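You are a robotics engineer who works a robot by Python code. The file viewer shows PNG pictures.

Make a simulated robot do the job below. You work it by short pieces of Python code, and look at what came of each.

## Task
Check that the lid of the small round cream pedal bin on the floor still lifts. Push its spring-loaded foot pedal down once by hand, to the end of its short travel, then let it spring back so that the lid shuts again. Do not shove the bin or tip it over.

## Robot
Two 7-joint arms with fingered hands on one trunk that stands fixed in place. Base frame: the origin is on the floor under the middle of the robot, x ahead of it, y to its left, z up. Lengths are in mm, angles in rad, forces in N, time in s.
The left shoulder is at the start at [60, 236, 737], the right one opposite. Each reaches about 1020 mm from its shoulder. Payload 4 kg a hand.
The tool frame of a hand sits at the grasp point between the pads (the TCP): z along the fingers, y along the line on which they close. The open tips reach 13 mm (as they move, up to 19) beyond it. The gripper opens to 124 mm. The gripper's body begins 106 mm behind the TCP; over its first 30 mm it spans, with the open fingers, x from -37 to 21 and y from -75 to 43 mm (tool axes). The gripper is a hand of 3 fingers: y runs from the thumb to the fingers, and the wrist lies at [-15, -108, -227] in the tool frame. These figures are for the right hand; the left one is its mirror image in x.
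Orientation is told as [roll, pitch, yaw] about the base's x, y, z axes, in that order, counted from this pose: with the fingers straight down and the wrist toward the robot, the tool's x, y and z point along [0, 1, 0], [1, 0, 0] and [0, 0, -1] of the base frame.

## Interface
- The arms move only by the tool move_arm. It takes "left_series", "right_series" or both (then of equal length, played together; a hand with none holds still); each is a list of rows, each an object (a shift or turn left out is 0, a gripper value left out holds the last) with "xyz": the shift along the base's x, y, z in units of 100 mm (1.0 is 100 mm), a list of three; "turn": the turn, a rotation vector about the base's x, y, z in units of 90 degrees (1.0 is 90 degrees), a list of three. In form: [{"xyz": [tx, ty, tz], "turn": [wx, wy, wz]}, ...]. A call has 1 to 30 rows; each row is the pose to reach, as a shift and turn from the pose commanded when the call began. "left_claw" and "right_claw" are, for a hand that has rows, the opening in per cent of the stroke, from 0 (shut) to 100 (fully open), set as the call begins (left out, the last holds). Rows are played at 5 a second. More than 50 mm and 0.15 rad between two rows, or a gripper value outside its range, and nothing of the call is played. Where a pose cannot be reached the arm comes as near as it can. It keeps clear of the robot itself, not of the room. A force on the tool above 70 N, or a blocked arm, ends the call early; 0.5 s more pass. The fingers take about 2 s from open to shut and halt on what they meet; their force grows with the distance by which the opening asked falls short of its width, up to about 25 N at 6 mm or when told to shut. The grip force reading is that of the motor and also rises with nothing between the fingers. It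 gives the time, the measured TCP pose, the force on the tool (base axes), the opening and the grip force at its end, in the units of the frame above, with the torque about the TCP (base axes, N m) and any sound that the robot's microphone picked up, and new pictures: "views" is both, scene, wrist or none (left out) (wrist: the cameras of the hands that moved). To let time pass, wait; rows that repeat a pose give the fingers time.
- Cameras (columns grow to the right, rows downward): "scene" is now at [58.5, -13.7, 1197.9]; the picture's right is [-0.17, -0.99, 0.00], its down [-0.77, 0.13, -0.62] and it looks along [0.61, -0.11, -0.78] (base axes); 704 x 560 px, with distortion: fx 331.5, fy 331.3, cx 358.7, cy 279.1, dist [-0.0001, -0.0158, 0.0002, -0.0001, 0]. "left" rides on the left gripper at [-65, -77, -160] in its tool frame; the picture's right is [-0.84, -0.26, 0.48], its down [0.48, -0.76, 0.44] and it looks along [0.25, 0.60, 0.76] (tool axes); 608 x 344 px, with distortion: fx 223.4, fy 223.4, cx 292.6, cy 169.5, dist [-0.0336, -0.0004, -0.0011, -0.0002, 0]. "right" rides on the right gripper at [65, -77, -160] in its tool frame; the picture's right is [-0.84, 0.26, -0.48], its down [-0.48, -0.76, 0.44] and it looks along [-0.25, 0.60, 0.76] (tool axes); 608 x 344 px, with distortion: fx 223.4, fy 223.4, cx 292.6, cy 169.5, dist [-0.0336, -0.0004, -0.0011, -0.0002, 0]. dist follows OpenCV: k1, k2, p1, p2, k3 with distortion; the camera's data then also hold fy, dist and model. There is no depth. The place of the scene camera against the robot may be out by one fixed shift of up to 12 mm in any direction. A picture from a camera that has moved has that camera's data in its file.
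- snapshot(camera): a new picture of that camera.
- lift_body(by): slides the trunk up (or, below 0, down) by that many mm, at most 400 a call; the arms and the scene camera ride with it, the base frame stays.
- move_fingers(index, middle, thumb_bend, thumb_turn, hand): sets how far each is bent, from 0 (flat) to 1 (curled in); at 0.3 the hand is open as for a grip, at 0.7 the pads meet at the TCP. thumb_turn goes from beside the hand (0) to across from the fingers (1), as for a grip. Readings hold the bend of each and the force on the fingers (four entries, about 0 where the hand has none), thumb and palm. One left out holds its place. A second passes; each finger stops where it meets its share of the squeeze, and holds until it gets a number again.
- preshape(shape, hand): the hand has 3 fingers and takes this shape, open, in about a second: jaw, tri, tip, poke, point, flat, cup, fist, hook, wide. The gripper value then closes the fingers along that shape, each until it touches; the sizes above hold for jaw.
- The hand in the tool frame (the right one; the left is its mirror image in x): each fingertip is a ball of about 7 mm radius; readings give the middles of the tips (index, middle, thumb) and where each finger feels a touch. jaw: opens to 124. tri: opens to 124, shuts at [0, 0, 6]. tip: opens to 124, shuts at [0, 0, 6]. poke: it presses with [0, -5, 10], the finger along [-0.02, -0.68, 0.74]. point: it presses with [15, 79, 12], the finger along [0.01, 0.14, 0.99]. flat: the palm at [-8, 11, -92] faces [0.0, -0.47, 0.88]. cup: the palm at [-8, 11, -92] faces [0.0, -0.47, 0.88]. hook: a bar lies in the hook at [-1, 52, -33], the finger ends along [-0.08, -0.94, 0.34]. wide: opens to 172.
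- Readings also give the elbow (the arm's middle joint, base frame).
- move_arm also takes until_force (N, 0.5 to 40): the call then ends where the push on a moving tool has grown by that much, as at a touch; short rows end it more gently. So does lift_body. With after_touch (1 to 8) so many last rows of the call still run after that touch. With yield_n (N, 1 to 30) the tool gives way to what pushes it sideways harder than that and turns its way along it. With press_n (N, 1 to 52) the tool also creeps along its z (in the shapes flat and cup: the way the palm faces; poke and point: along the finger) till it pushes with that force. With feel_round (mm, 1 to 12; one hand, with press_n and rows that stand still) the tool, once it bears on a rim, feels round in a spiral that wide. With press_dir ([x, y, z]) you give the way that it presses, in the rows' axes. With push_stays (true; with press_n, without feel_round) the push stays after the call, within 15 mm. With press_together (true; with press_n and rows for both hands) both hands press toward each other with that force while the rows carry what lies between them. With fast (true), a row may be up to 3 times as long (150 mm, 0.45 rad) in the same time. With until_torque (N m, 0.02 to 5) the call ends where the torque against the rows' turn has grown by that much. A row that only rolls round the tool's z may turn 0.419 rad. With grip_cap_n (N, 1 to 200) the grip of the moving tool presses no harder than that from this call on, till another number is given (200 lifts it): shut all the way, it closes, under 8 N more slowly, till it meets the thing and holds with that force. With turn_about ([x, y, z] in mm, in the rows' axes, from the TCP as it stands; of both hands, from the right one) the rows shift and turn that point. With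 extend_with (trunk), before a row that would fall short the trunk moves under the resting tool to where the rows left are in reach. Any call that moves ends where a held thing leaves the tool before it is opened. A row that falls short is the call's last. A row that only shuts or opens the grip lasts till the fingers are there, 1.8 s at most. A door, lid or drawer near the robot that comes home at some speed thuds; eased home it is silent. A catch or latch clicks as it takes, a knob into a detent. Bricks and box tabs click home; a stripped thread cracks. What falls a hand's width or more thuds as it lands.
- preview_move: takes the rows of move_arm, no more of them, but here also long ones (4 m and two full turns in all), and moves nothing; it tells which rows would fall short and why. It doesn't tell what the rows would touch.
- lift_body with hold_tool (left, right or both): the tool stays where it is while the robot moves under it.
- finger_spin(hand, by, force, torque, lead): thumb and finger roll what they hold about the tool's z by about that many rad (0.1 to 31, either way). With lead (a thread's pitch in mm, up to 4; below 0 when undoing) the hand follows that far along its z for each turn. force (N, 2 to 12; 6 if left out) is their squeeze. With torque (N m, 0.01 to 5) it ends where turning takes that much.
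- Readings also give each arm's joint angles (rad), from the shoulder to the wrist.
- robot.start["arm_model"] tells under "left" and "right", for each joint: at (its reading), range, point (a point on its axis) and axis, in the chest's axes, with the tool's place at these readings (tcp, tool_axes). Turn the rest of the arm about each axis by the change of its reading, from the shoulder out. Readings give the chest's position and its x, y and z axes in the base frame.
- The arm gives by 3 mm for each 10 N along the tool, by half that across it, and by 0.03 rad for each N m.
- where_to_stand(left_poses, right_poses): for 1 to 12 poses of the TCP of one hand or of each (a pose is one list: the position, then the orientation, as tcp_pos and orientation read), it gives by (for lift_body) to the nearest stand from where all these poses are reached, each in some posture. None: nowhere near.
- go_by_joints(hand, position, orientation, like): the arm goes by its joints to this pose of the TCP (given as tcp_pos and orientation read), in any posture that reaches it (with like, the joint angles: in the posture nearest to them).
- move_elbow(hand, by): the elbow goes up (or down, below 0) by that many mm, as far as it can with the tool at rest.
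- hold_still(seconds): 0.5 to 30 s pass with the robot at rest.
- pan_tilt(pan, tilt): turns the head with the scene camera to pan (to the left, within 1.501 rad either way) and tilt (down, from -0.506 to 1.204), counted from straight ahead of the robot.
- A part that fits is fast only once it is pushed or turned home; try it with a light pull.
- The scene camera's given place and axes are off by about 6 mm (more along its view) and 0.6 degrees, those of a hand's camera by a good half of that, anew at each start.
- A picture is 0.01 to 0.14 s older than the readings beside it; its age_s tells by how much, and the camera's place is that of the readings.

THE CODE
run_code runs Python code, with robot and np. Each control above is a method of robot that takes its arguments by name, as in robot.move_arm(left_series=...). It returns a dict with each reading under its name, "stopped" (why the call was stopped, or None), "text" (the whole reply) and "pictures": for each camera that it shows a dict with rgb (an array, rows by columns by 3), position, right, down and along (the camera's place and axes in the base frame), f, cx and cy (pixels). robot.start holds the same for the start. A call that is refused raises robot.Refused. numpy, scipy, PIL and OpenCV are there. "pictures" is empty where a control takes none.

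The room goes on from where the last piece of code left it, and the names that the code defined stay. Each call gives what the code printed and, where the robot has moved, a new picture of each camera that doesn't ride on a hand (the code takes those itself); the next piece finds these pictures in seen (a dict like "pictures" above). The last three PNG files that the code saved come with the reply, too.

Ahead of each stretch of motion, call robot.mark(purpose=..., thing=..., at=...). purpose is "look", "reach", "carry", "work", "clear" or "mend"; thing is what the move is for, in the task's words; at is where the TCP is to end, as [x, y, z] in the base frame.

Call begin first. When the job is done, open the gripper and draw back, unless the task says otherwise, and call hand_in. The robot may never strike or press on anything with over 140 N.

Request:
begin()

```text
The code runs in /workdir/runs/start0.
t: 0.0
left_tcp_pos: [585.9, 401.8, 269.7]
left_orientation: [0.0, 0.002, -0.001]
left_ft_force: [0.0, 0.8, 0.3]
left_ft_torque: [-0.02, 0.03, -0.03]
left_grip_width: 123.7
left_grasp_force: 0.0
left_shape: jaw
left_bend: [0.3, 0.3, 0.3, 0.98]
left_finger forces: [0.1, 0.1, 0.0, 0.1, 0.0, 0.1]
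left_fingertips: [[-7.6, 68.8, 5.0], [9.1, 69.9, 4.4], [-0.4, -68.7, 2.8]]
left_joint angles: [0.497, 0.986, -0.054, 1.895, -0.223, -0.473, -0.391]
left_elbow: [368.6, 459.8, 854.2]
right_tcp_pos: [585.0, -133.4, 281.0]
right_orientation: [-0.002, 0.002, 0.0]
right_ft_force: [0.1, 0.7, 0.4]
right_ft_torque: [-0.03, 0.02, -0.02]
right_grip_width: 123.6
right_grasp_force: 0.1
right_shape: jaw
right_bend: [0.3, 0.3, 0.3, 0.98]
right_finger forces: [0.1, 0.0, 0.0, 0.1, 0.0, 0.0]
right_fingertips: [[8.3, 68.7, 5.6], [-9.1, 69.2, 4.5], [-0.4, -69.0, 2.6]]
right_joint angles: [-0.257, 1.178, -0.264, 1.997, 0.293, -0.639, -0.18]
right_elbow: [430.8, -191.1, 876.3]
trunk travel left (down, up): [-100.0, 490.0]
chest position: [1.4, 0.3, 735.5]
chest axes: [[1.0, -0.0002, -0.0025], [0.0002, 1.0, -0.0009], [0.0025, 0.0009, 1.0]]
head pan, tilt: [-0.171, 0.899]
at 0 s; pictures: scene
```

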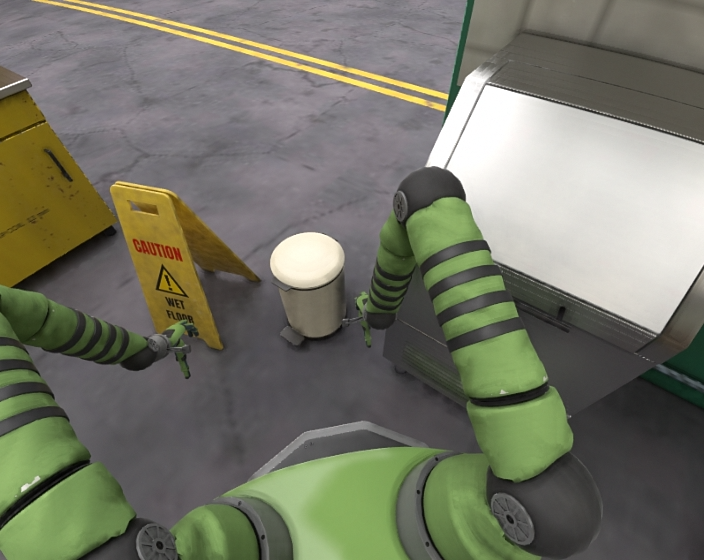

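```python
from PIL import Image
import cv2, json
print(robot.start.keys())
S={}
for c in ['scene','left','right']:
    r=robot.snapshot(camera=c)
    p=r['pictures'][c]
    S[c]=p
    print(c,{k:v for k,v in p.items() if k!='rgb'})
im=Image.fromarray(S['scene']['rgb']).crop((240,210,400,370)).resize((960,960),Image.BICUBIC); im.save('s.png')
for c in ['left','right']:
    Image.fromarray(S[c]['rgb']).resize((1216,688),Image.BICUBIC).save(c+'.png')
print(robot.start['arm_model'])
```

```text
dict_keys(['stopped', 'text', 't', 'left_tcp_pos', 'left_orientation', 'left_ft_force', 'left_ft_torque', 'left_grip_width', 'left_grasp_force', 'left_shape', 'left_bend', 'left_finger forces', 'left_fingertips', 'left_joint angles', 'left_elbow', 'right_tcp_pos', 'right_orientation', 'right_ft_force', 'right_ft_torque', 'right_grip_width', 'right_grasp_force', 'right_shape', 'right_bend', 'right_finger forces', 'right_fingertips', 'right_joint angles', 'right_elbow', 'trunk travel left (down, up)', 'chest position', 'chest axes', 'head pan, tilt', 'pictures', 'arm_model'])
scene {'position': array([  58.5,  -13.7, 1197.9]), 'right': array([-0.1698, -0.9855,  0.0013]), 'down': array([-0.7726,  0.1323, -0.6209]), 'along': array([ 0.6117, -0.1064, -0.7839]), 'f': 331.5, 'cx': 358.7, 'cy': 279.1, 'fy': 331.3, 'dist': array([-0.0001, -0.0158,  0.0002, -0.0001,  0.    ]), 'model': 'radial', 'age_s': 0.025}
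left {'position': array([511. , 336.8, 430.1]), 'right': array([-0.257 , -0.8387, -0.4801]), 'down': array([-0.76  ,  0.4823, -0.4357]), 'along': array([ 0.597 ,  0.2529, -0.7613]), 'f': 223.4, 'cx': 292.6, 'cy': 169.5, 'fy': 223.4, 'dist': array([-0.0336, -0.0004, -0.0011, -0.0002,  0.    ]), 'model': 'radial', 'age_s': 0.03}
right {'position': array([508. , -67.2, 440.5]), 'right': array([ 0.2561, -0.8369,  0.4839]), 'down': array([-0.7601, -0.4836, -0.4341]), 'along': array([ 0.5973, -0.2565, -0.7599]), 'f': 223.4, 'cx': 292.6, 'cy': 169.5, 'fy': 223.4, 'dist': array([-0.0336, -0.0004, -0.0011, -0.0002,  0.    ]), 'model': 'radial', 'age_s': 0.027}
{'left': {'at': [0.49812, 0.98611, -0.05376, 1.89578, -0.2234, -0.47351, -0.39165], 'range': [[-2.25147, 2.25147], [-1.46608, 2.05949], [-2.56563, 2.56563], [0.03491, 2.56563], [-2.86234, 2.86234], [-2.00713, 2.00713], [-3.00197, 3.00197]], 'point': [[58.5, 176.1, -161.1], [58.1, 234.9, 0.7], [145.4, 302.1, 46.5], [367.1, 459.1, 118.5], [424.2, 459.6, 7.2], [475.5, 415.8, -236.3], [517.8, 415.8, -292.0]], 'axis': [[-0.0024, 0.3421, 0.9397], [-0.477, 0.8255, -0.3017], [-0.7316, -0.5632, -0.3842], [-0.5025, 0.8263, -0.2544], [-0.2029, 0.1732, 0.9638], [-0.3038, 0.9245, -0.2302], [-0.6051, -0.0006, 0.7962]], 'slides': [False, False, False, False, False, False, False], 'tcp': [584.0, 400.9, -462.6], 'tool_axes': [[0.0002, 1.0, 0.0009], [1.0, -0.0002, 0.0041], [0.0041, 0.0009, -1.0]]}, 'right': {'at': [-0.25709, 1.17827, -0.26285, 1.99701, 0.29391, -0.63914, -0.18029], 'range': [[-2.25147, 2.25147], [-1.46608, 2.05949], [-2.56563, 2.56563], [0.03491, 2.56563], [-2.86234, 2.86234], [-2.00713, 2.00713], [-3.00197, 3.00197]], 'point': [[58.5, -177.1, -161.4], [58.1, -236.2, 0.2], [164.6, -225.6, 53.0], [429.7, -194.6, 141.0], [470.7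, -176.0, 24.2], [475.4, -148.8, -226.8], [517.7, -148.7, -282.6]], 'axis': [[0.0024, 0.3437, -0.9391], [-0.2551, 0.9082, 0.3318], [0.8925, 0.0891, 0.4422], [-0.1496, 0.9833, 0.1038], [0.0185, 0.1078, -0.994], [0.1431, 0.9837, 0.1093], [0.6051, 0.0005, -0.7962]], 'slides': [False, False, False, False, False, False, False], 'tcp': [583.9, -133.5, -453.1], 'tool_axes': [[0.0003, 1.0, 0.0008], [1.0, -0.0003, 0.0041], [0.0041, 0.0008, -1.0]]}}
at 0 s; pictures: s.png, left.png, right.png
```

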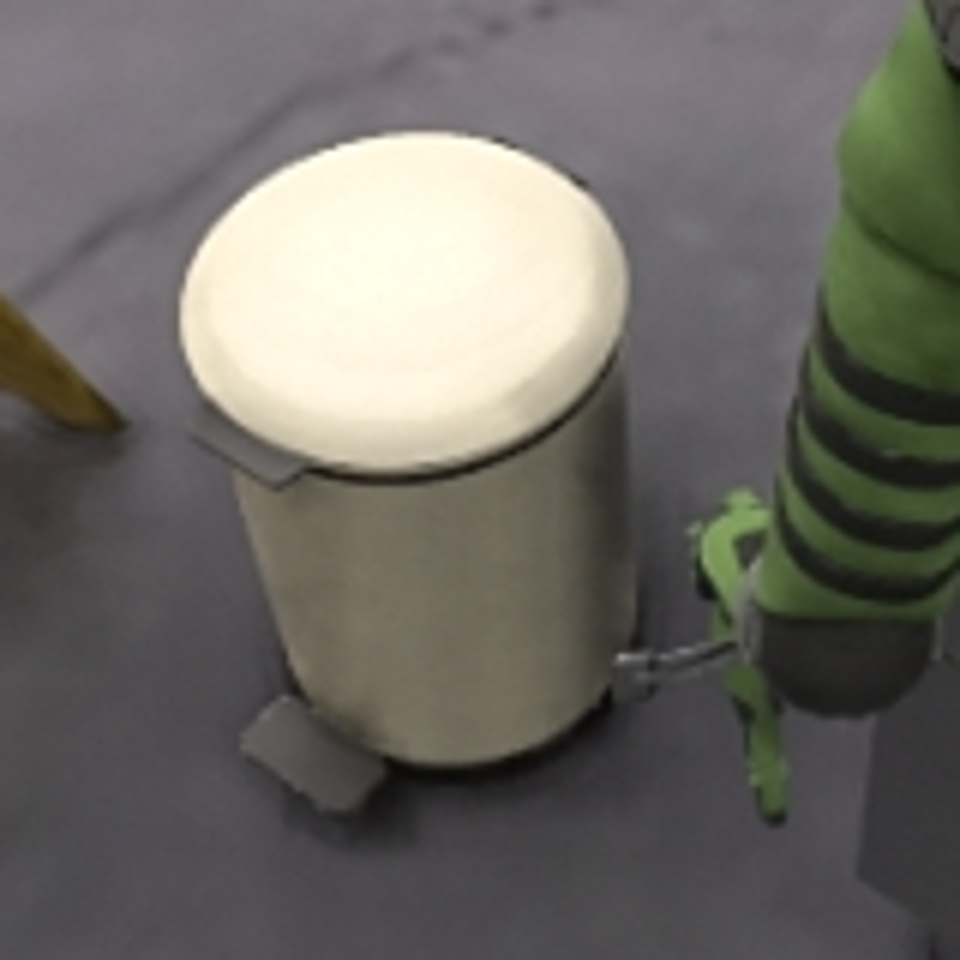

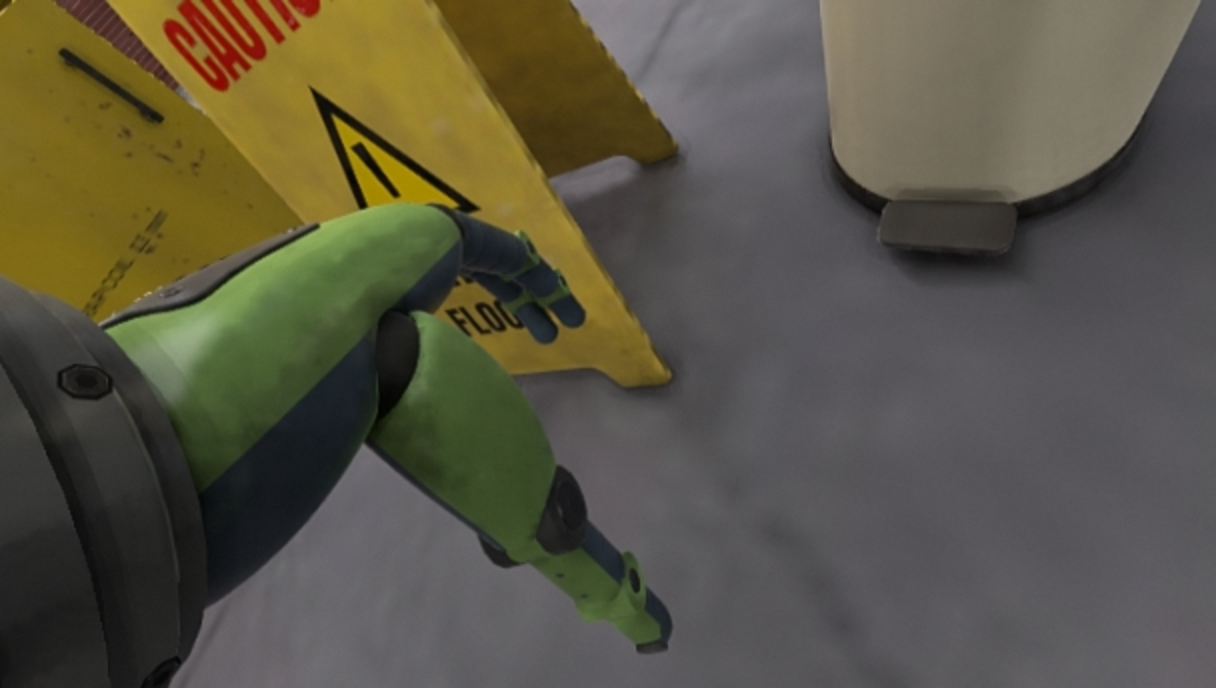

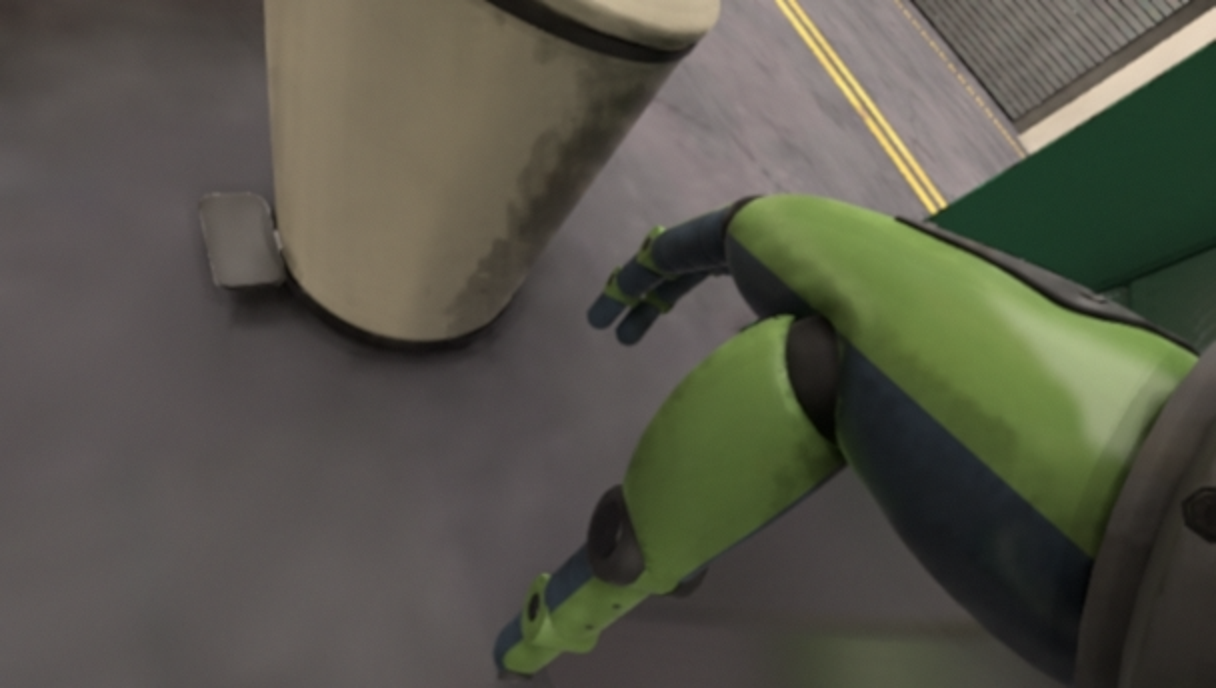

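```python
def crop(p,box,k,name):
    a=Image.fromarray(p['rgb']).crop(box)
    a=np.array(a.resize((a.width*k,a.height*k),Image.BICUBIC)).astype(float)
    lo,hi=np.percentile(a,0.5),np.percentile(a,99.5)
    a=np.clip((a-lo)/(hi-lo),0,1)**0.8*255
    Image.fromarray(a.astype(np.uint8)).save(name)
crop(S['scene'],(270,315,320,355),20,'s.png')
crop(S['left'],(425,85,525,145),10,'left.png')
crop(S['right'],(85,85,165,165),10,'right.png')
```

```text
at 0 s; pictures: s.png, left.png, right.png
```

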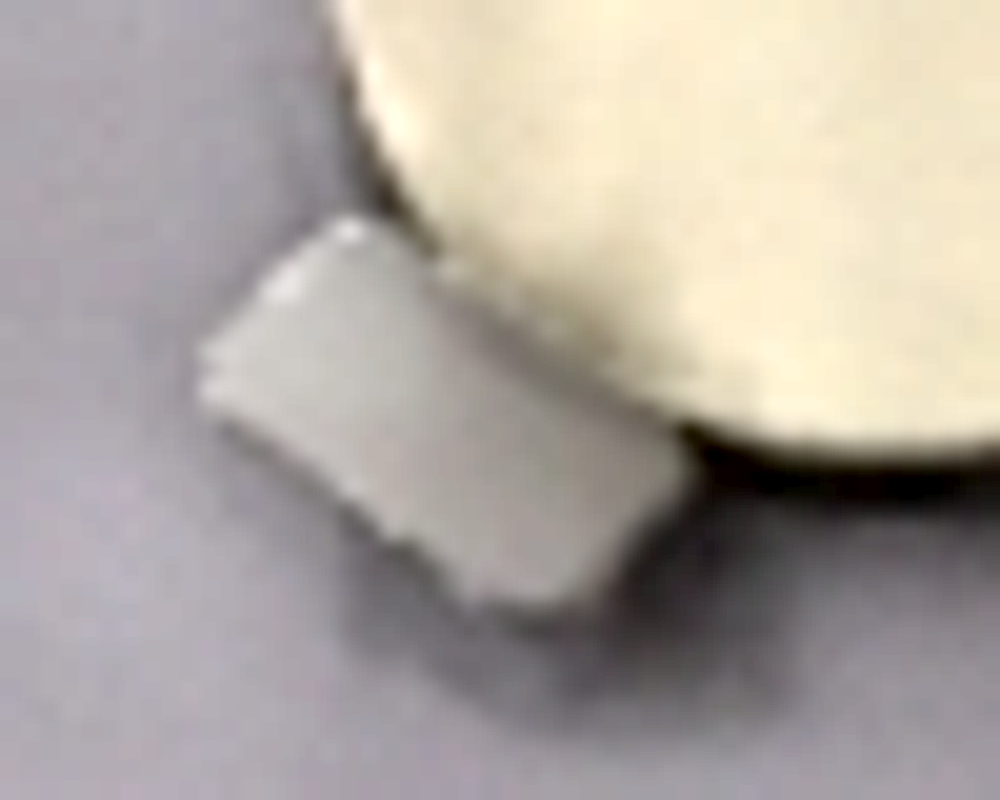

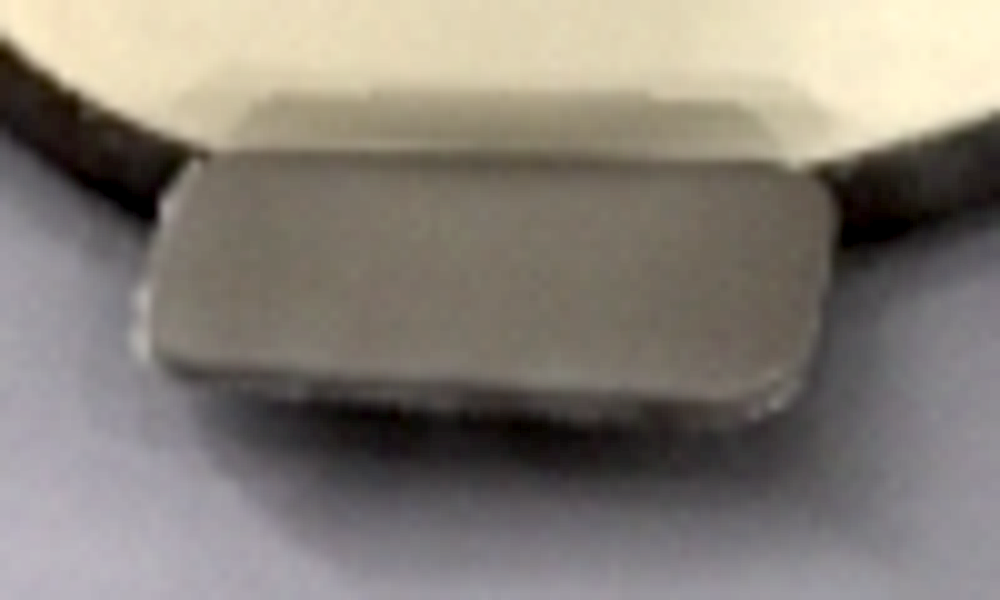

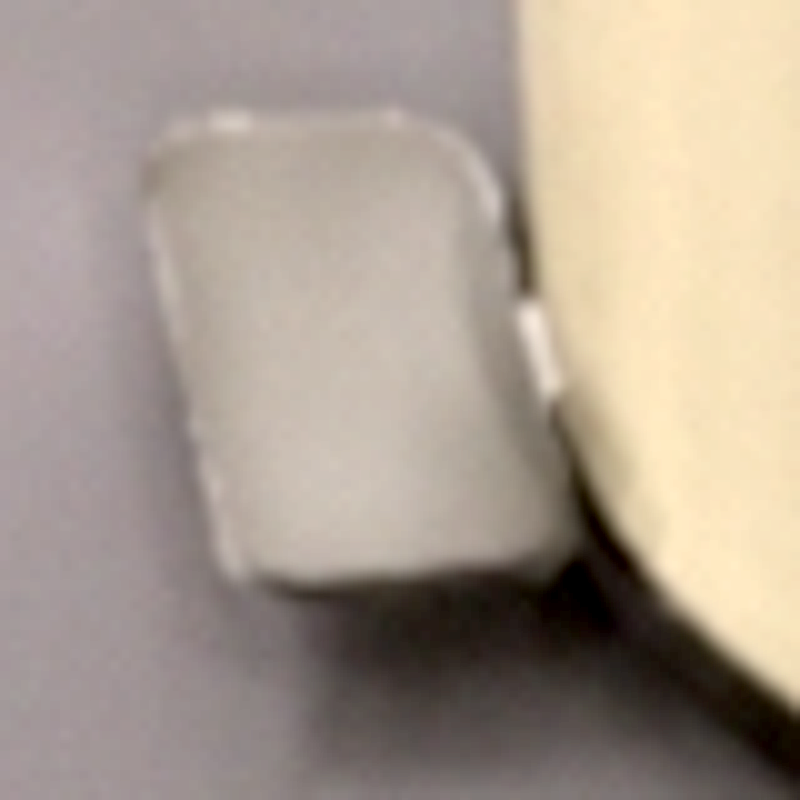

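```python
def K(p): return np.array([[p['f'],0,p['cx']],[0,p.get('fy',p['f']),p['cy']],[0,0,1.]])
def Rm(p): return np.array([p['right'],p['down'],p['along']])
def ray(p,uv):
    n=cv2.undistortPoints(np.array([[uv]],float),K(p),np.array(p['dist'],float))[0,0]
    d=Rm(p).T@np.array([n[0],n[1],1]); return np.array(p['position'],float),d/np.linalg.norm(d)
def proj(p,X):
    X=np.atleast_2d(X).astype(float)
    Y=(X-p['position'])@Rm(p).T
    return cv2.projectPoints(Y,np.zeros(3),np.zeros(3),K(p),np.array(p['dist'],float))[0][:,0]
def tri(obs):
    A=np.zeros((3,3));b=np.zeros(3)
    for p,uv in obs:
        o,d=ray(p,uv);M=np.eye(3)-np.outer(d,d);A+=M;b+=M@o
    X=np.linalg.solve(A,b)
    return X,[np.round(proj(p,X)[0]-uv,1) for p,uv in obs]
def onz(p,uv,z):
    o,d=ray(p,uv);return o+d*(z-o[2])/d[2]
cs=lambda x,y:(270+x/20-.5,315+y/20-.5)
cl=lambda x,y:(425+x/10-.5,85+y/10-.5)
cr=lambda x,y:(85+x/10-.5,85+y/10-.5)
C={'outL':(cs(170,385),cl(120,365),cr(135,120)),
'outR':(cs(540,650),cl(795,405),cr(230,590)),
'inR':(cs(720,455),cl(850,165),cr(595,560)),
'inL':(cs(350,195),cl(185,150),cr(470,115))}
P={}
for k,v in C.items():
    print(k,*tri(list(zip([S['scene'],S['left'],S['right']],v))))
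    P[k],e=tri(list(zip([S['left'],S['right']],v[1:])));print('   hands',P[k],e)
print(np.mean(list(P.values()),0))
# lid
lidpts=[(180,320),(230,205),(330,145),(430,130),(540,160),(628,280),(590,370),(500,440),(390,472),(290,450),(210,395)]
for z in (260,280,300,320):
    Q=np.array([onz(S['scene'],(240+x/6-.5,210+y/6-.5),z) for x,y in lidpts])[:,:2]
    s=np.linalg.lstsq(np.c_[2*Q,np.ones(len(Q))],(Q**2).sum(1),rcond=None)[0]
    print(z,s[:2],np.sqrt(s[2]+s[:2]@s[:2]), onz(S['scene'],(240+190/6,210+435/6),z),onz(S['scene'],(240+277/6,210+490/6),z))
def fit(Q):
    Q=np.array(Q)[:,:2]
    s=np.linalg.lstsq(np.c_[2*Q,np.ones(len(Q))],(Q**2).sum(1),rcond=None)[0]
    return s[:2],np.sqrt(s[2]+s[:2]@s[:2])
b=[onz(S['left'],(x/2,y/2),0) for x,y in [(832,165),(850,193),(875,211),(1030,217),(1080,198),(1120,168)]]
b+=[onz(S['right'],(x/2,y/2),0) for x,y in [(295,296),(330,328),(380,346),(430,350),(470,342)]]
print(np.round(b),fit(b))
print('sign feet',onz(S['scene'],(220,349),0),onz(S['left'],(335,191),0),onz(S['scene'],(260,281),0),onz(S['left'],(339,76),0))
```

```text
outL [741.54841858 182.69885109  48.00718898] [array([ 1.3, -0.5]), array([-0.9,  1.5]), array([-2. , -1.4])]
   hands [742.76422554 179.75824772  47.14500414] [array([0.3, 0.5]), array([ 0.3, -0.5])]
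outR [674.56530733 115.75901358  46.88166065] [array([ 1. , -0.9]), array([0.4, 2.9]), array([-1.4, -1.6])]
   hands [676.2382449  113.24111945  46.67631858] [array([1.1, 1.4]), array([ 1. , -1.4])]
inR [710.09734227  79.15370466  44.72476175] [array([ 1. , -0.5]), array([-0.2,  1.5]), array([-1.6, -1.2])]
   hands [711.53774553  76.57428888  43.51598317] [array([0.5, 0.7]), array([ 0.4, -0.7])]
inL [777.12199387 147.27283455  47.71361667] [array([ 1.1, -0. ]), array([-0.9,  0.6]), array([-1.5, -1.2])]
   hands [777.7627234  144.85319502  46.43822769] [array([0.1, 0.1]), array([ 0.1, -0.2])]
[727.07573484 128.60671277  45.94388339]
260 [927.93632513  35.87907741] 141.69057804480374 [827.65565642 168.62689568 260.        ] [777.89849031 118.94986838 260.        ]
280 [909.39626063  34.82184151] 138.66913486226667 [811.25400046 164.73891411 280.        ] [762.55786785 116.12121142 280.        ]
300 [890.85619612  33.76460561] 135.6476916797308 [794.8523445  160.85093254 300.        ] [747.21724539 113.29255445 300.        ]
320 [872.31613161  32.70736972] 132.62624849719356 [778.45068853 156.96295097 320.        ] [731.87662293 110.46389749 320.        ]
[[888. 132.  -0.]
 [841. 141.   0.]
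 [804. 137.   0.]
 [718.  52.   0.]
 [711.  14.   0.]
 [719. -27.  -0.]
 [721.  78.   0.]
 [708.  35.   0.]
 [716. -13.   0.]
 [737. -56.   0.]
 [769. -89.   0.]] (array([834.56477444,  18.47149058]), np.float64(124.33407519001426))
sign feet [738.52198442 423.44844546   0.        ] [739.27489451 404.08153852   0.        ] [1058.74109246  271.83163288    0.        ] [1.05843304e+03 2.57168259e+02 5.68434189e-14]
at 0 s; pictures: none, as the robot has not moved
```

```python
from scipy.spatial.transform import Rotation as Ro
R0=np.array([[0,1,0],[1,0,0],[0,0,-1.]]).T
def Rtool(o): return Ro.from_euler('xyz',o).as_matrix()@R0
out=np.array([-1,1,0])/2**.5
ped=np.array([726.5,129.5,46])
ori=[0,0.12,-np.pi/4]
tipT=np.array([-15,79,12.])
press=ped+out*3
hover=press+[0,0,30]-Rtool(ori)@tipT
print(hover)
def rows_to(p0,o0,p1,o1,n):
    rv=(Ro.from_euler('xyz',o1)*Ro.from_euler('xyz',o0).inv()).as_rotvec()
    rows=[]
    for i in range(1,n+1):
        u=i/n;s=u*u*(3-2*u)
        rows.append({'xyz':list((np.array(p1)-p0)*s/100),'turn':list(rv*s/(np.pi/2))})
    return rows
st=robot.start
rows=rows_to(np.array(st['left_tcp_pos']),st['left_orientation'],hover,ori,12)
print(robot.preview_move(left_series=rows)['text'])
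rows2=rows_to(np.array(st['left_tcp_pos']),st['left_orientation'],hover-[0,0,70],ori,14)
print(robot.preview_move(left_series=rows2)['text'])
```

```text
[680.54135735 196.67184609  97.37096801]
every row is in reach
left fingertips at the last pose, as now bent (base frame): [[722.0, 142.0, 86.0], [734.0, 154.0, 86.0], [631.0, 245.0, 105.0]]
every row is in reach
left fingertips at the last pose, as now bent (base frame): [[722.0, 142.0, 16.0], [734.0, 154.0, 16.0], [631.0, 245.0, 35.0]]
at 0 s; pictures: scene
```

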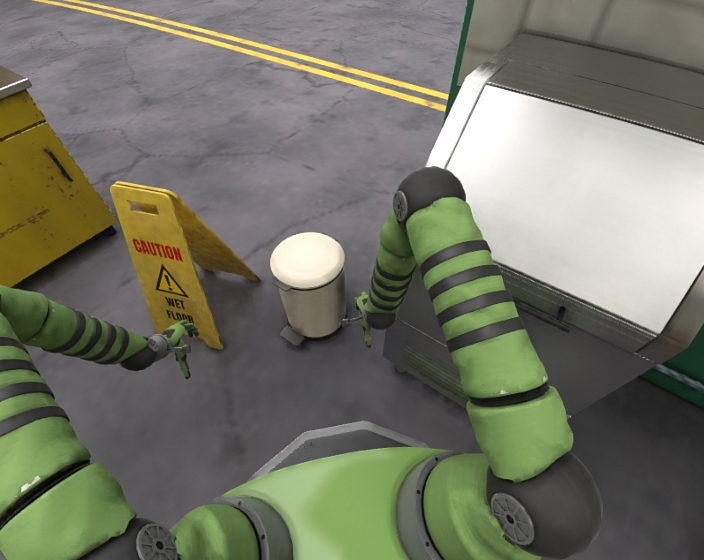

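```python
robot.mark(purpose="reach",thing="foot pedal of the cream pedal bin",at=[float(v) for v in hover])
r=robot.preshape(shape='point',hand='left')
print(r['left_fingertips'],r['left_bend'],r['left_tcp_pos'])
rows=rows_to(np.array(r['left_tcp_pos']),r['left_orientation'],hover,ori,12)
r=robot.move_arm(left_series=rows,views='both')
def show(r):
    print('stopped',r['stopped'],'t',r['t'])
    for k in ['left_tcp_pos','left_orientation','left_ft_force','left_ft_torque','left_bend','left_finger forces','left_fingertips']: print(k,r[k])
    print('tip',np.round(np.array(r['left_tcp_pos'])+Rtool(r['left_orientation'])@np.array(r['left_fingertips'][0]),1))
print(r['text']);show(r)
H={'left':r['pictures']['left'],'scene':r['pictures']['scene'],'right':robot.snapshot(camera='right')['pictures']['right']}
tip=np.array(r['left_tcp_pos'])+Rtool(r['left_orientation'])@np.array(r['left_fingertips'][0])
for c in ['left','right']:
    a=cv2.resize(H[c]['rgb'],None,fx=2,fy=2,interpolation=cv2.INTER_CUBIC)
    for X,col in [(v,(255,0,0)) for v in P.values()]+[(tip,(0,0,255)),([tip[0],tip[1],46],(255,255,0))]:
        u=proj(H[c],X)[0]*2+.5; cv2.circle(a,(int(u[0]),int(u[1])),3,col,-1)
    Image.fromarray(a).save(c+'.png')
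```

```text
[[-13.2, 83.6, 2.9], [9.1, -12.5, -68.5], [-23.6, 64.7, -25.6]] [0.22, 0.99, 0.79, 0.85] [586.1, 402.2, 269.5]
t: 4.7
left_tcp_pos: [679.7, 197.2, 97.6]
left_orientation: [0.003, 0.117, -0.783]
left_ft_force: [-0.9, 0.0, 0.5]
left_ft_torque: [0.0, -0.01, -0.04]
left_grip_width: 0.1
left_grasp_force: 0.0
left_shape: point
left_bend: [0.25, 1.0, 1.0, 0.89]
left_finger forces: [0.0, 0.0, 0.0, 0.0, 0.0, 0.0]
left_fingertips: [[-15.7, 78.2, 4.6], [8.9, -11.3, -71.0], [-19.4, 50.3, -30.3]]
left_joint angles: [0.461, 1.623, 0.311, 1.094, -0.703, 0.148, -0.695]
left_elbow: [418.4, 372.3, 624.9]
right_tcp_pos: [585.3, -133.3, 281.2]
right_orientation: [-0.002, 0.002, 0.0]
right_ft_force: [0.6, -0.8, -0.3]
right_ft_torque: [0.01, 0.0, 0.03]
right_grip_width: 123.6
right_grasp_force: 0.0
right_shape: jaw
right_bend: [0.3, 0.3, 0.3, 0.98]
right_finger forces: [0.0, 0.0, 0.1, 0.1, 0.0, 0.1]
right_fingertips: [[8.3, 68.7, 5.6], [-9.1, 69.2, 4.5], [-0.4, -69.0, 2.6]]
right_joint angles: [-0.258, 1.178, -0.264, 1.997, 0.297, -0.637, -0.182]
right_elbow: [433.9, -192.8, 874.7]
left joints allow a turn about the tool's z of: [0.698, -1.222]
trunk travel left (down, up): [-100.0, 490.0]
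chest position: [1.6, 0.1, 735.5]
chest axes: [[1.0, 0.0, -0.0028], [0.0, 1.0, -0.0005], [0.0028, 0.0005, 1.0]]
head pan, tilt: [-0.171, 0.899]
stopped None t 4.7
left_tcp_pos [679.7, 197.2, 97.6]
left_orientation [0.003, 0.117, -0.783]
left_ft_force [-0.9, 0.0, 0.5]
left_ft_torque [0.0, -0.01, -0.04]
left_bend [0.25, 1.0, 1.0, 0.89]
left_finger forces [0.0, 0.0, 0.0, 0.0, 0.0, 0.0]
left_fingertips [[-15.7, 78.2, 4.6], [8.9, -11.3, -71.0], [-19.4, 50.3, -30.3]]
tip [723.3 131.7  83.9]
at 5 s; pictures: scene, left.png, right.png
```

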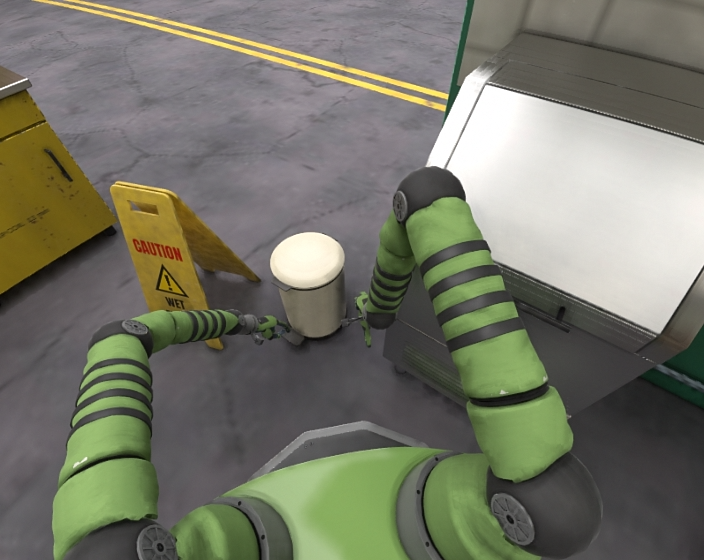

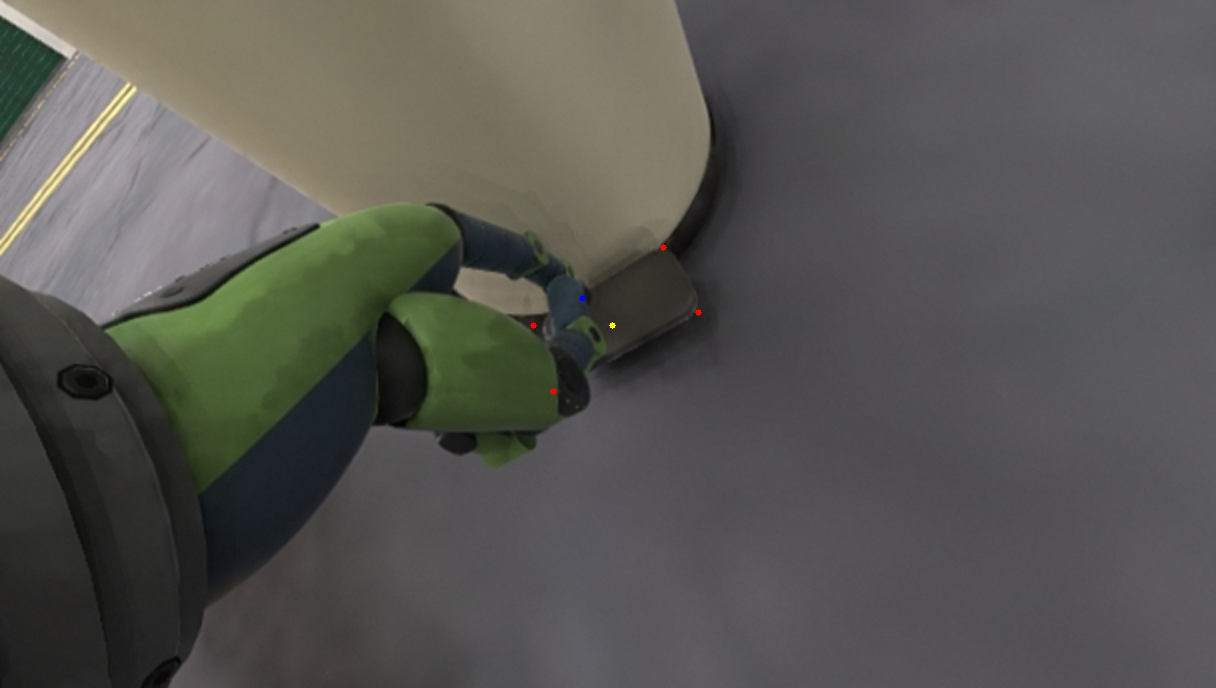

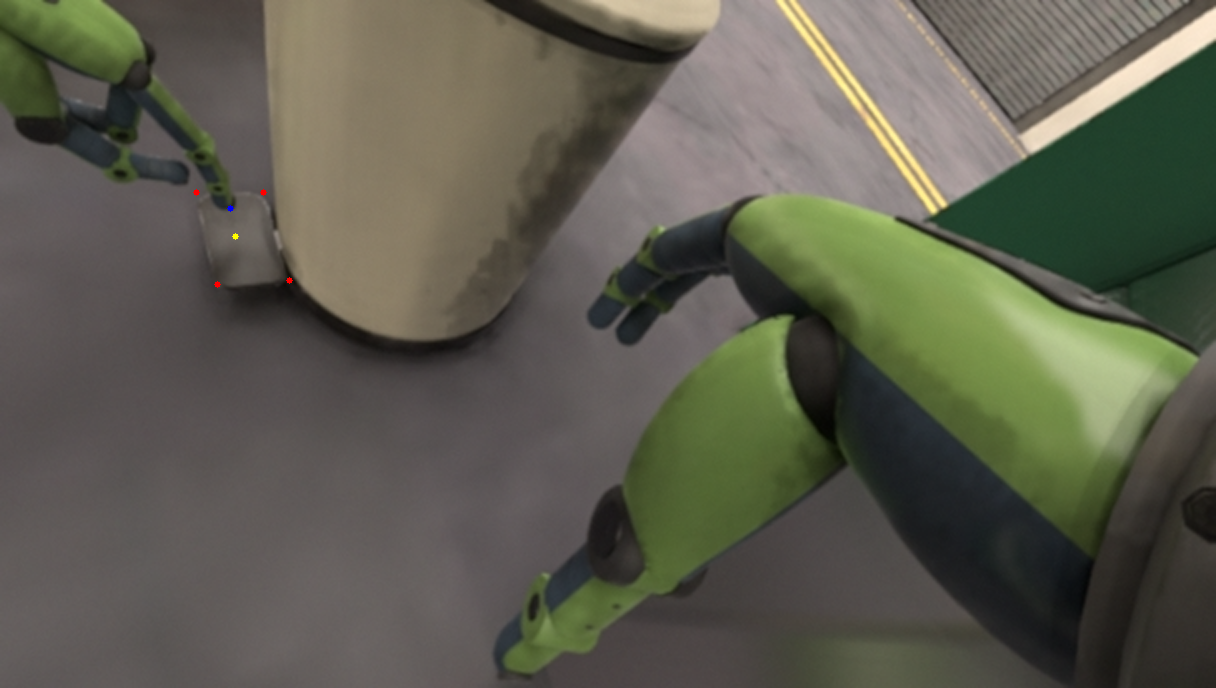

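```python
robot.mark(purpose="work",thing="foot pedal of the cream pedal bin",at=[680,197,42])
rows=[{'xyz':[0,0,-d/100]} for d in (5,10,15,20,25,30,34,38,41,44)]
r=robot.move_arm(left_series=rows,until_force=14,views='both')
show(r)
def pics(r=None):
    G={c:robot.snapshot(camera=c)['pictures'][c] for c in ['scene','left','right']}
    Image.fromarray(G['scene']['rgb']).crop((220,170,420,370)).resize((800,800),Image.BICUBIC).save('s.png')
    for c in ['left','right']:
        Image.fromarray(G[c]['rgb']).resize((1216,688),Image.BICUBIC).save(c+'.png')
    return G
G1=pics()
print([l for l in r['text'].split('\n') if 'sound' in l or 'touch' in l])
```

```text
stopped stopped in row 10 (left hand): the force on the tool changed by as much as was asked; the commanded pose now lies on the row's line, as far along as the tool got t 7.5
left_tcp_pos [680.7, 194.6, 62.3]
left_orientation [-0.002, 0.1, -0.789]
left_ft_force [-0.2, 0.1, 1.8]
left_ft_torque [-0.17, -0.09, -0.03]
left_bend [0.24, 1.0, 1.0, 0.89]
left_finger forces [2.3, 0.1, 0.0, 0.1, 0.1, 0.0]
left_fingertips [[-14.2, 78.3, 4.9], [8.9, -11.3, -71.0], [-19.4, 50.3, -30.3]]
tip [725.2 129.6  49.6]
['left_touch: [[-14.0, 80.6, 9.6], -, -]']
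at 7 s; pictures: scene, s.png, left.png, right.png
```

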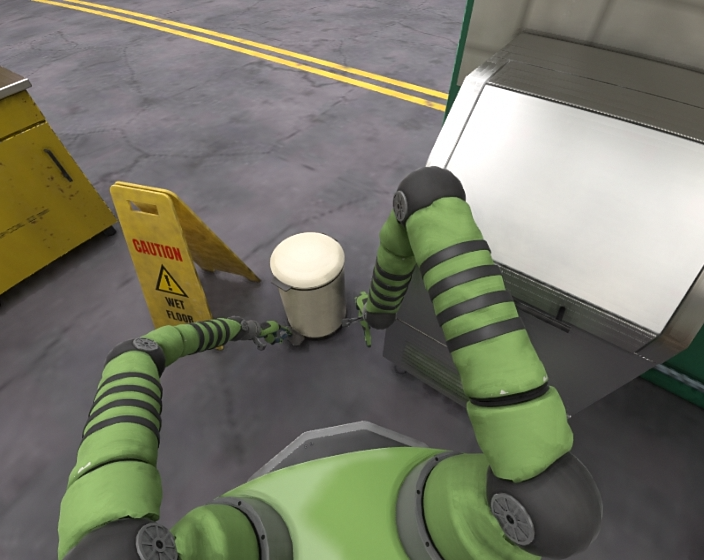

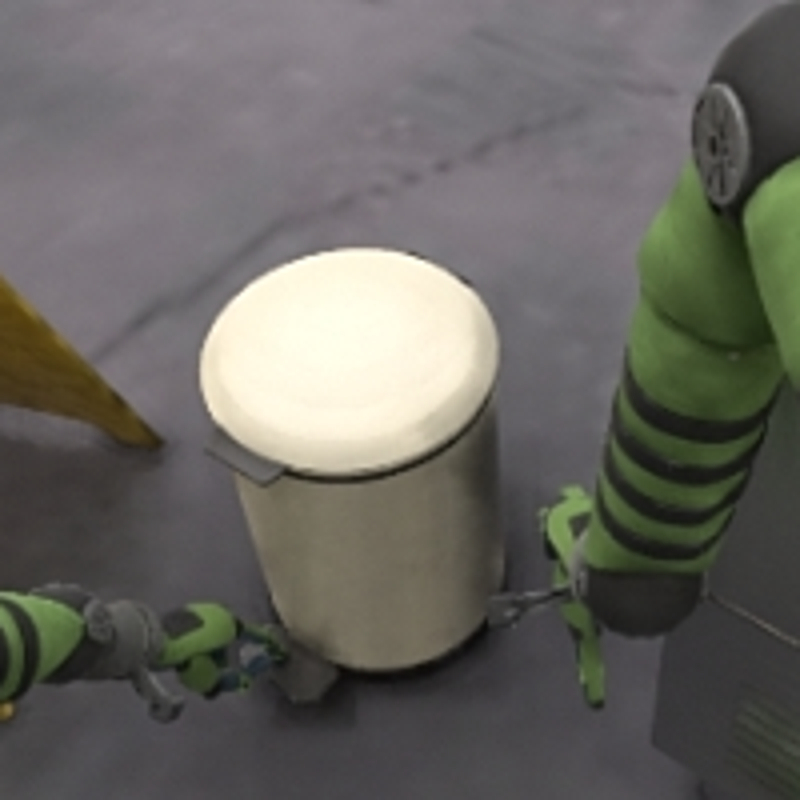

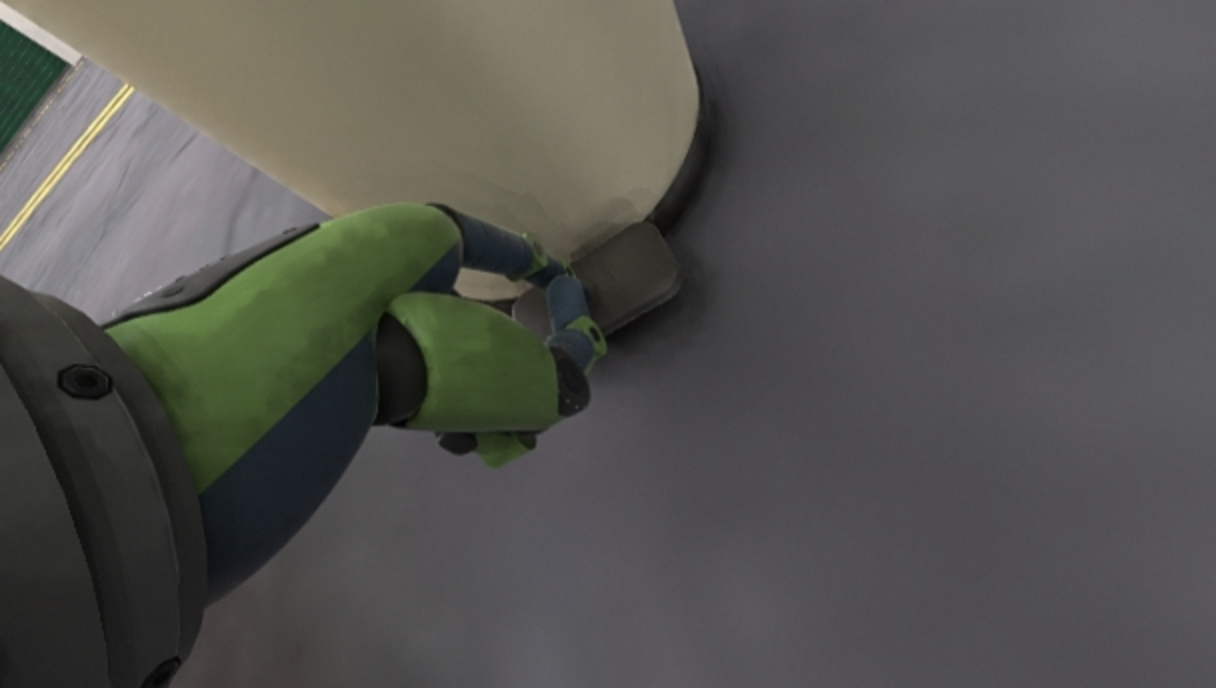

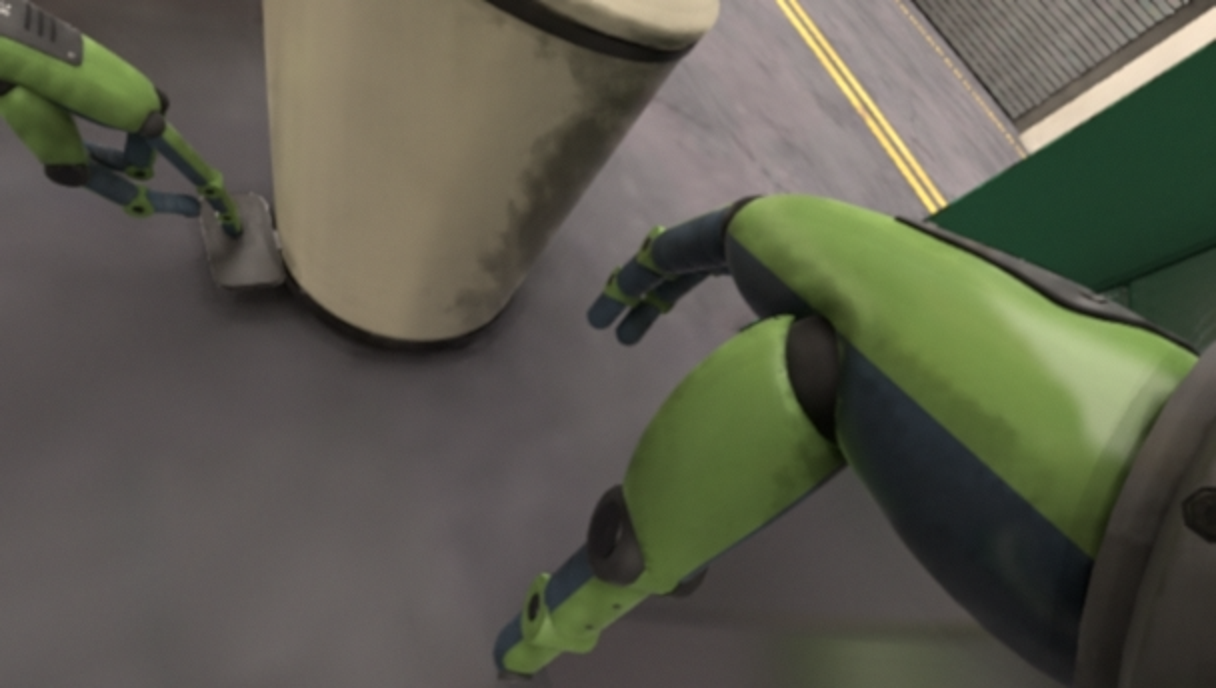

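```python
rows=[{'xyz':[0,0,-d/100]} for d in (3,6,9,12)]
r=robot.move_arm(left_series=rows)
show(r)
G2=pics()
print([l for l in r['text'].split('\n') if 'sound' in l or 'touch' in l])
```

```text
stopped None t 8.8
left_tcp_pos [681.2, 193.7, 56.3]
left_orientation [-0.004, 0.082, -0.782]
left_ft_force [-3.7, 2.7, 14.9]
left_ft_torque [-0.91, -0.64, -0.09]
left_bend [0.25, 1.0, 1.0, 0.89]
left_finger forces [14.6, 0.0, 0.0, 0.0, 0.0, 0.0]
left_fingertips [[-14.5, 77.5, 4.3], [8.9, -11.3, -71.0], [-19.4, 50.3, -30.3]]
tip [725.5 129.2  45.7]
['left_touch: [[-14.8, 82.7, 10.6], -, -]']
at 9 s; pictures: scene, s.png, left.png, right.png
```

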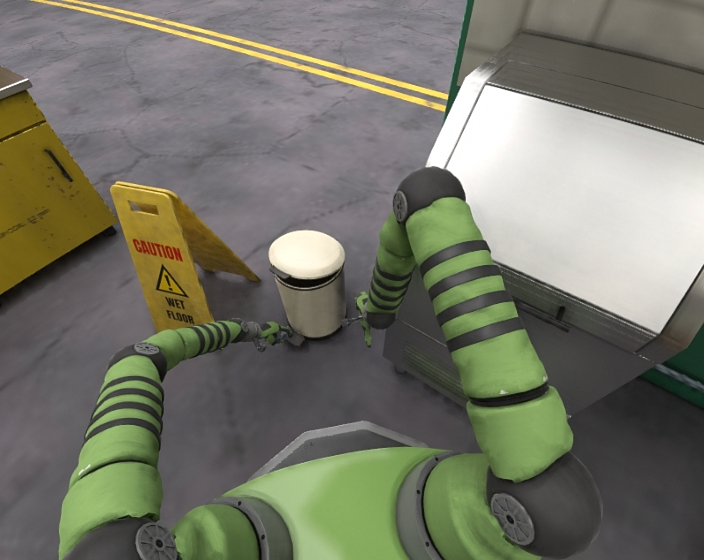

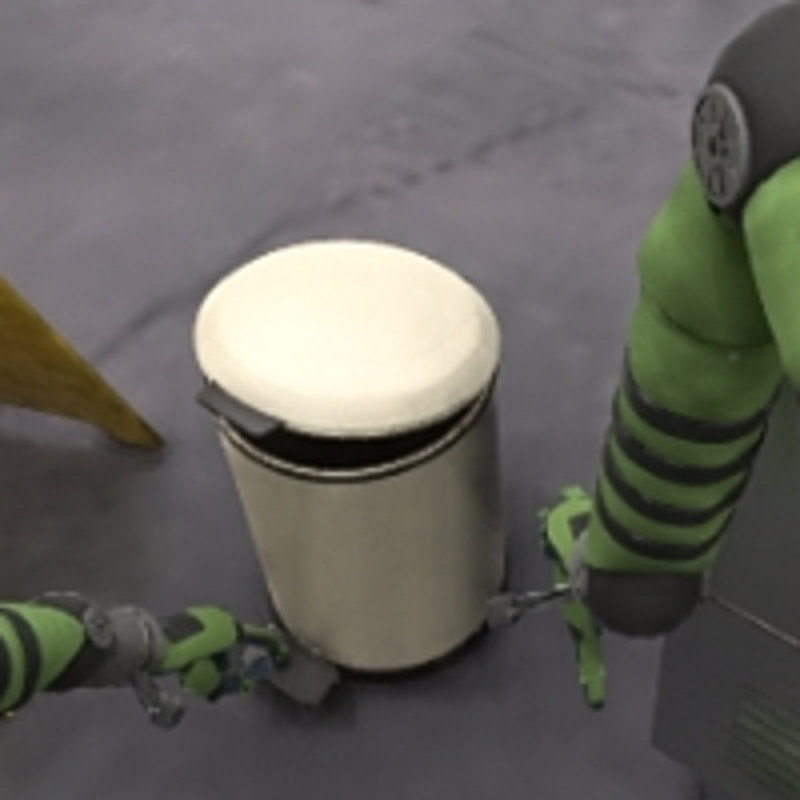

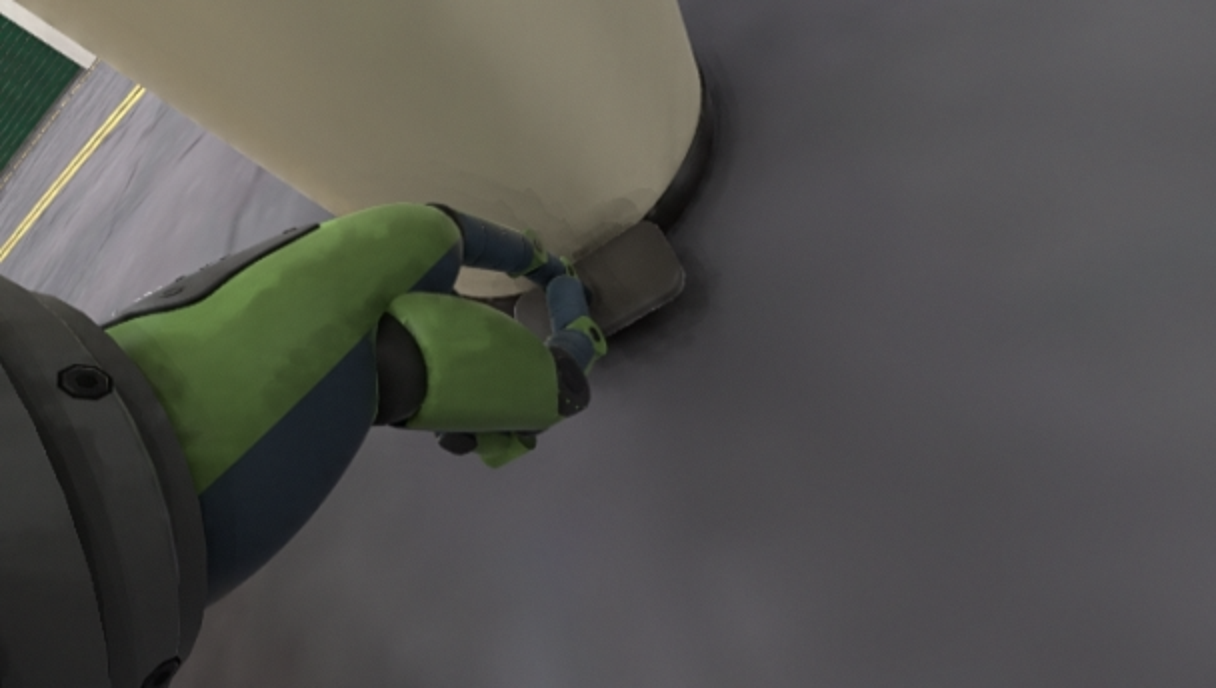

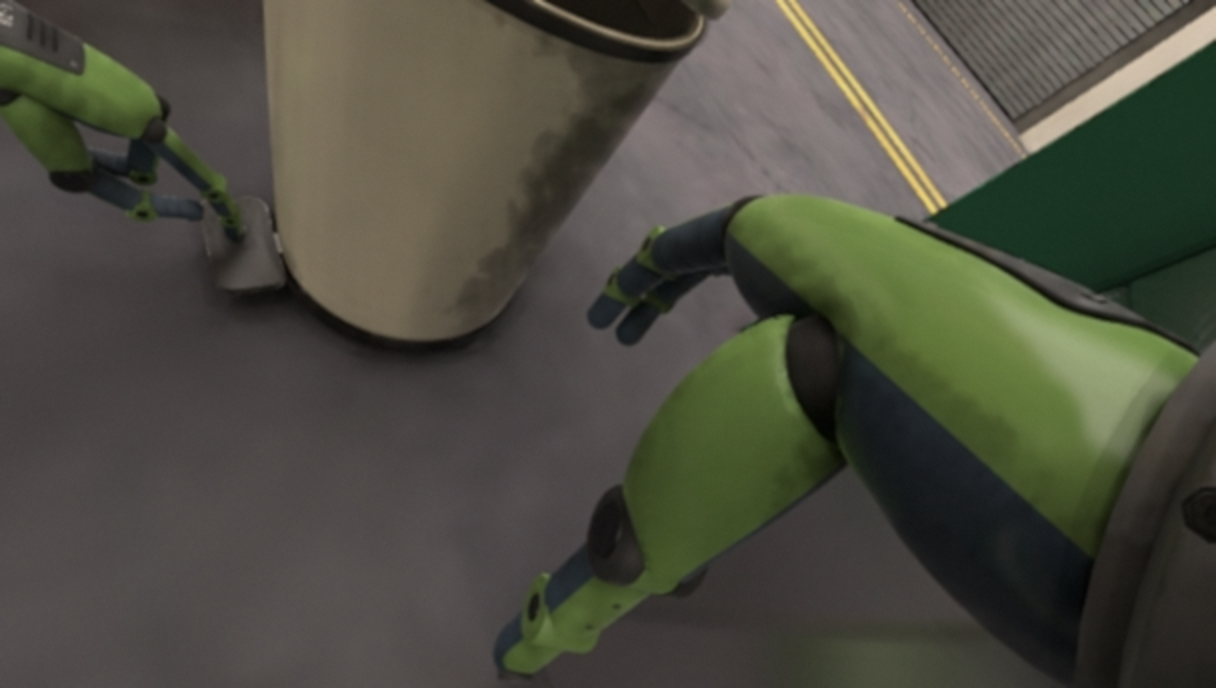

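```python
rows=[{'xyz':[-0.001*d*0.8,0.001*d*0.8,-d/100]} for d in (3,6,9,12,14)]
r=robot.move_arm(left_series=rows)
show(r)
G3=pics()
print([l for l in r['text'].split('\n') if 'sound' in l or 'touch' in l])
```

```text
stopped None t 10.6
left_tcp_pos [680.9, 195.8, 40.9]
left_orientation [-0.002, 0.091, -0.789]
left_ft_force [-3.1, 2.1, 10.3]
left_ft_torque [-0.64, -0.4, -0.15]
left_bend [0.24, 1.0, 1.0, 0.89]
left_finger forces [10.2, 0.0, 0.0, 0.0, 0.0, 0.0]
left_fingertips [[-13.9, 79.1, 4.9], [8.9, -11.3, -71.0], [-19.4, 50.3, -30.3]]
tip [726.2 130.4  28.9]
['left_touch: [[-13.2, 85.1, 10.0], -, -]']
at 11 s; pictures: scene, s.png, left.png, right.png
```

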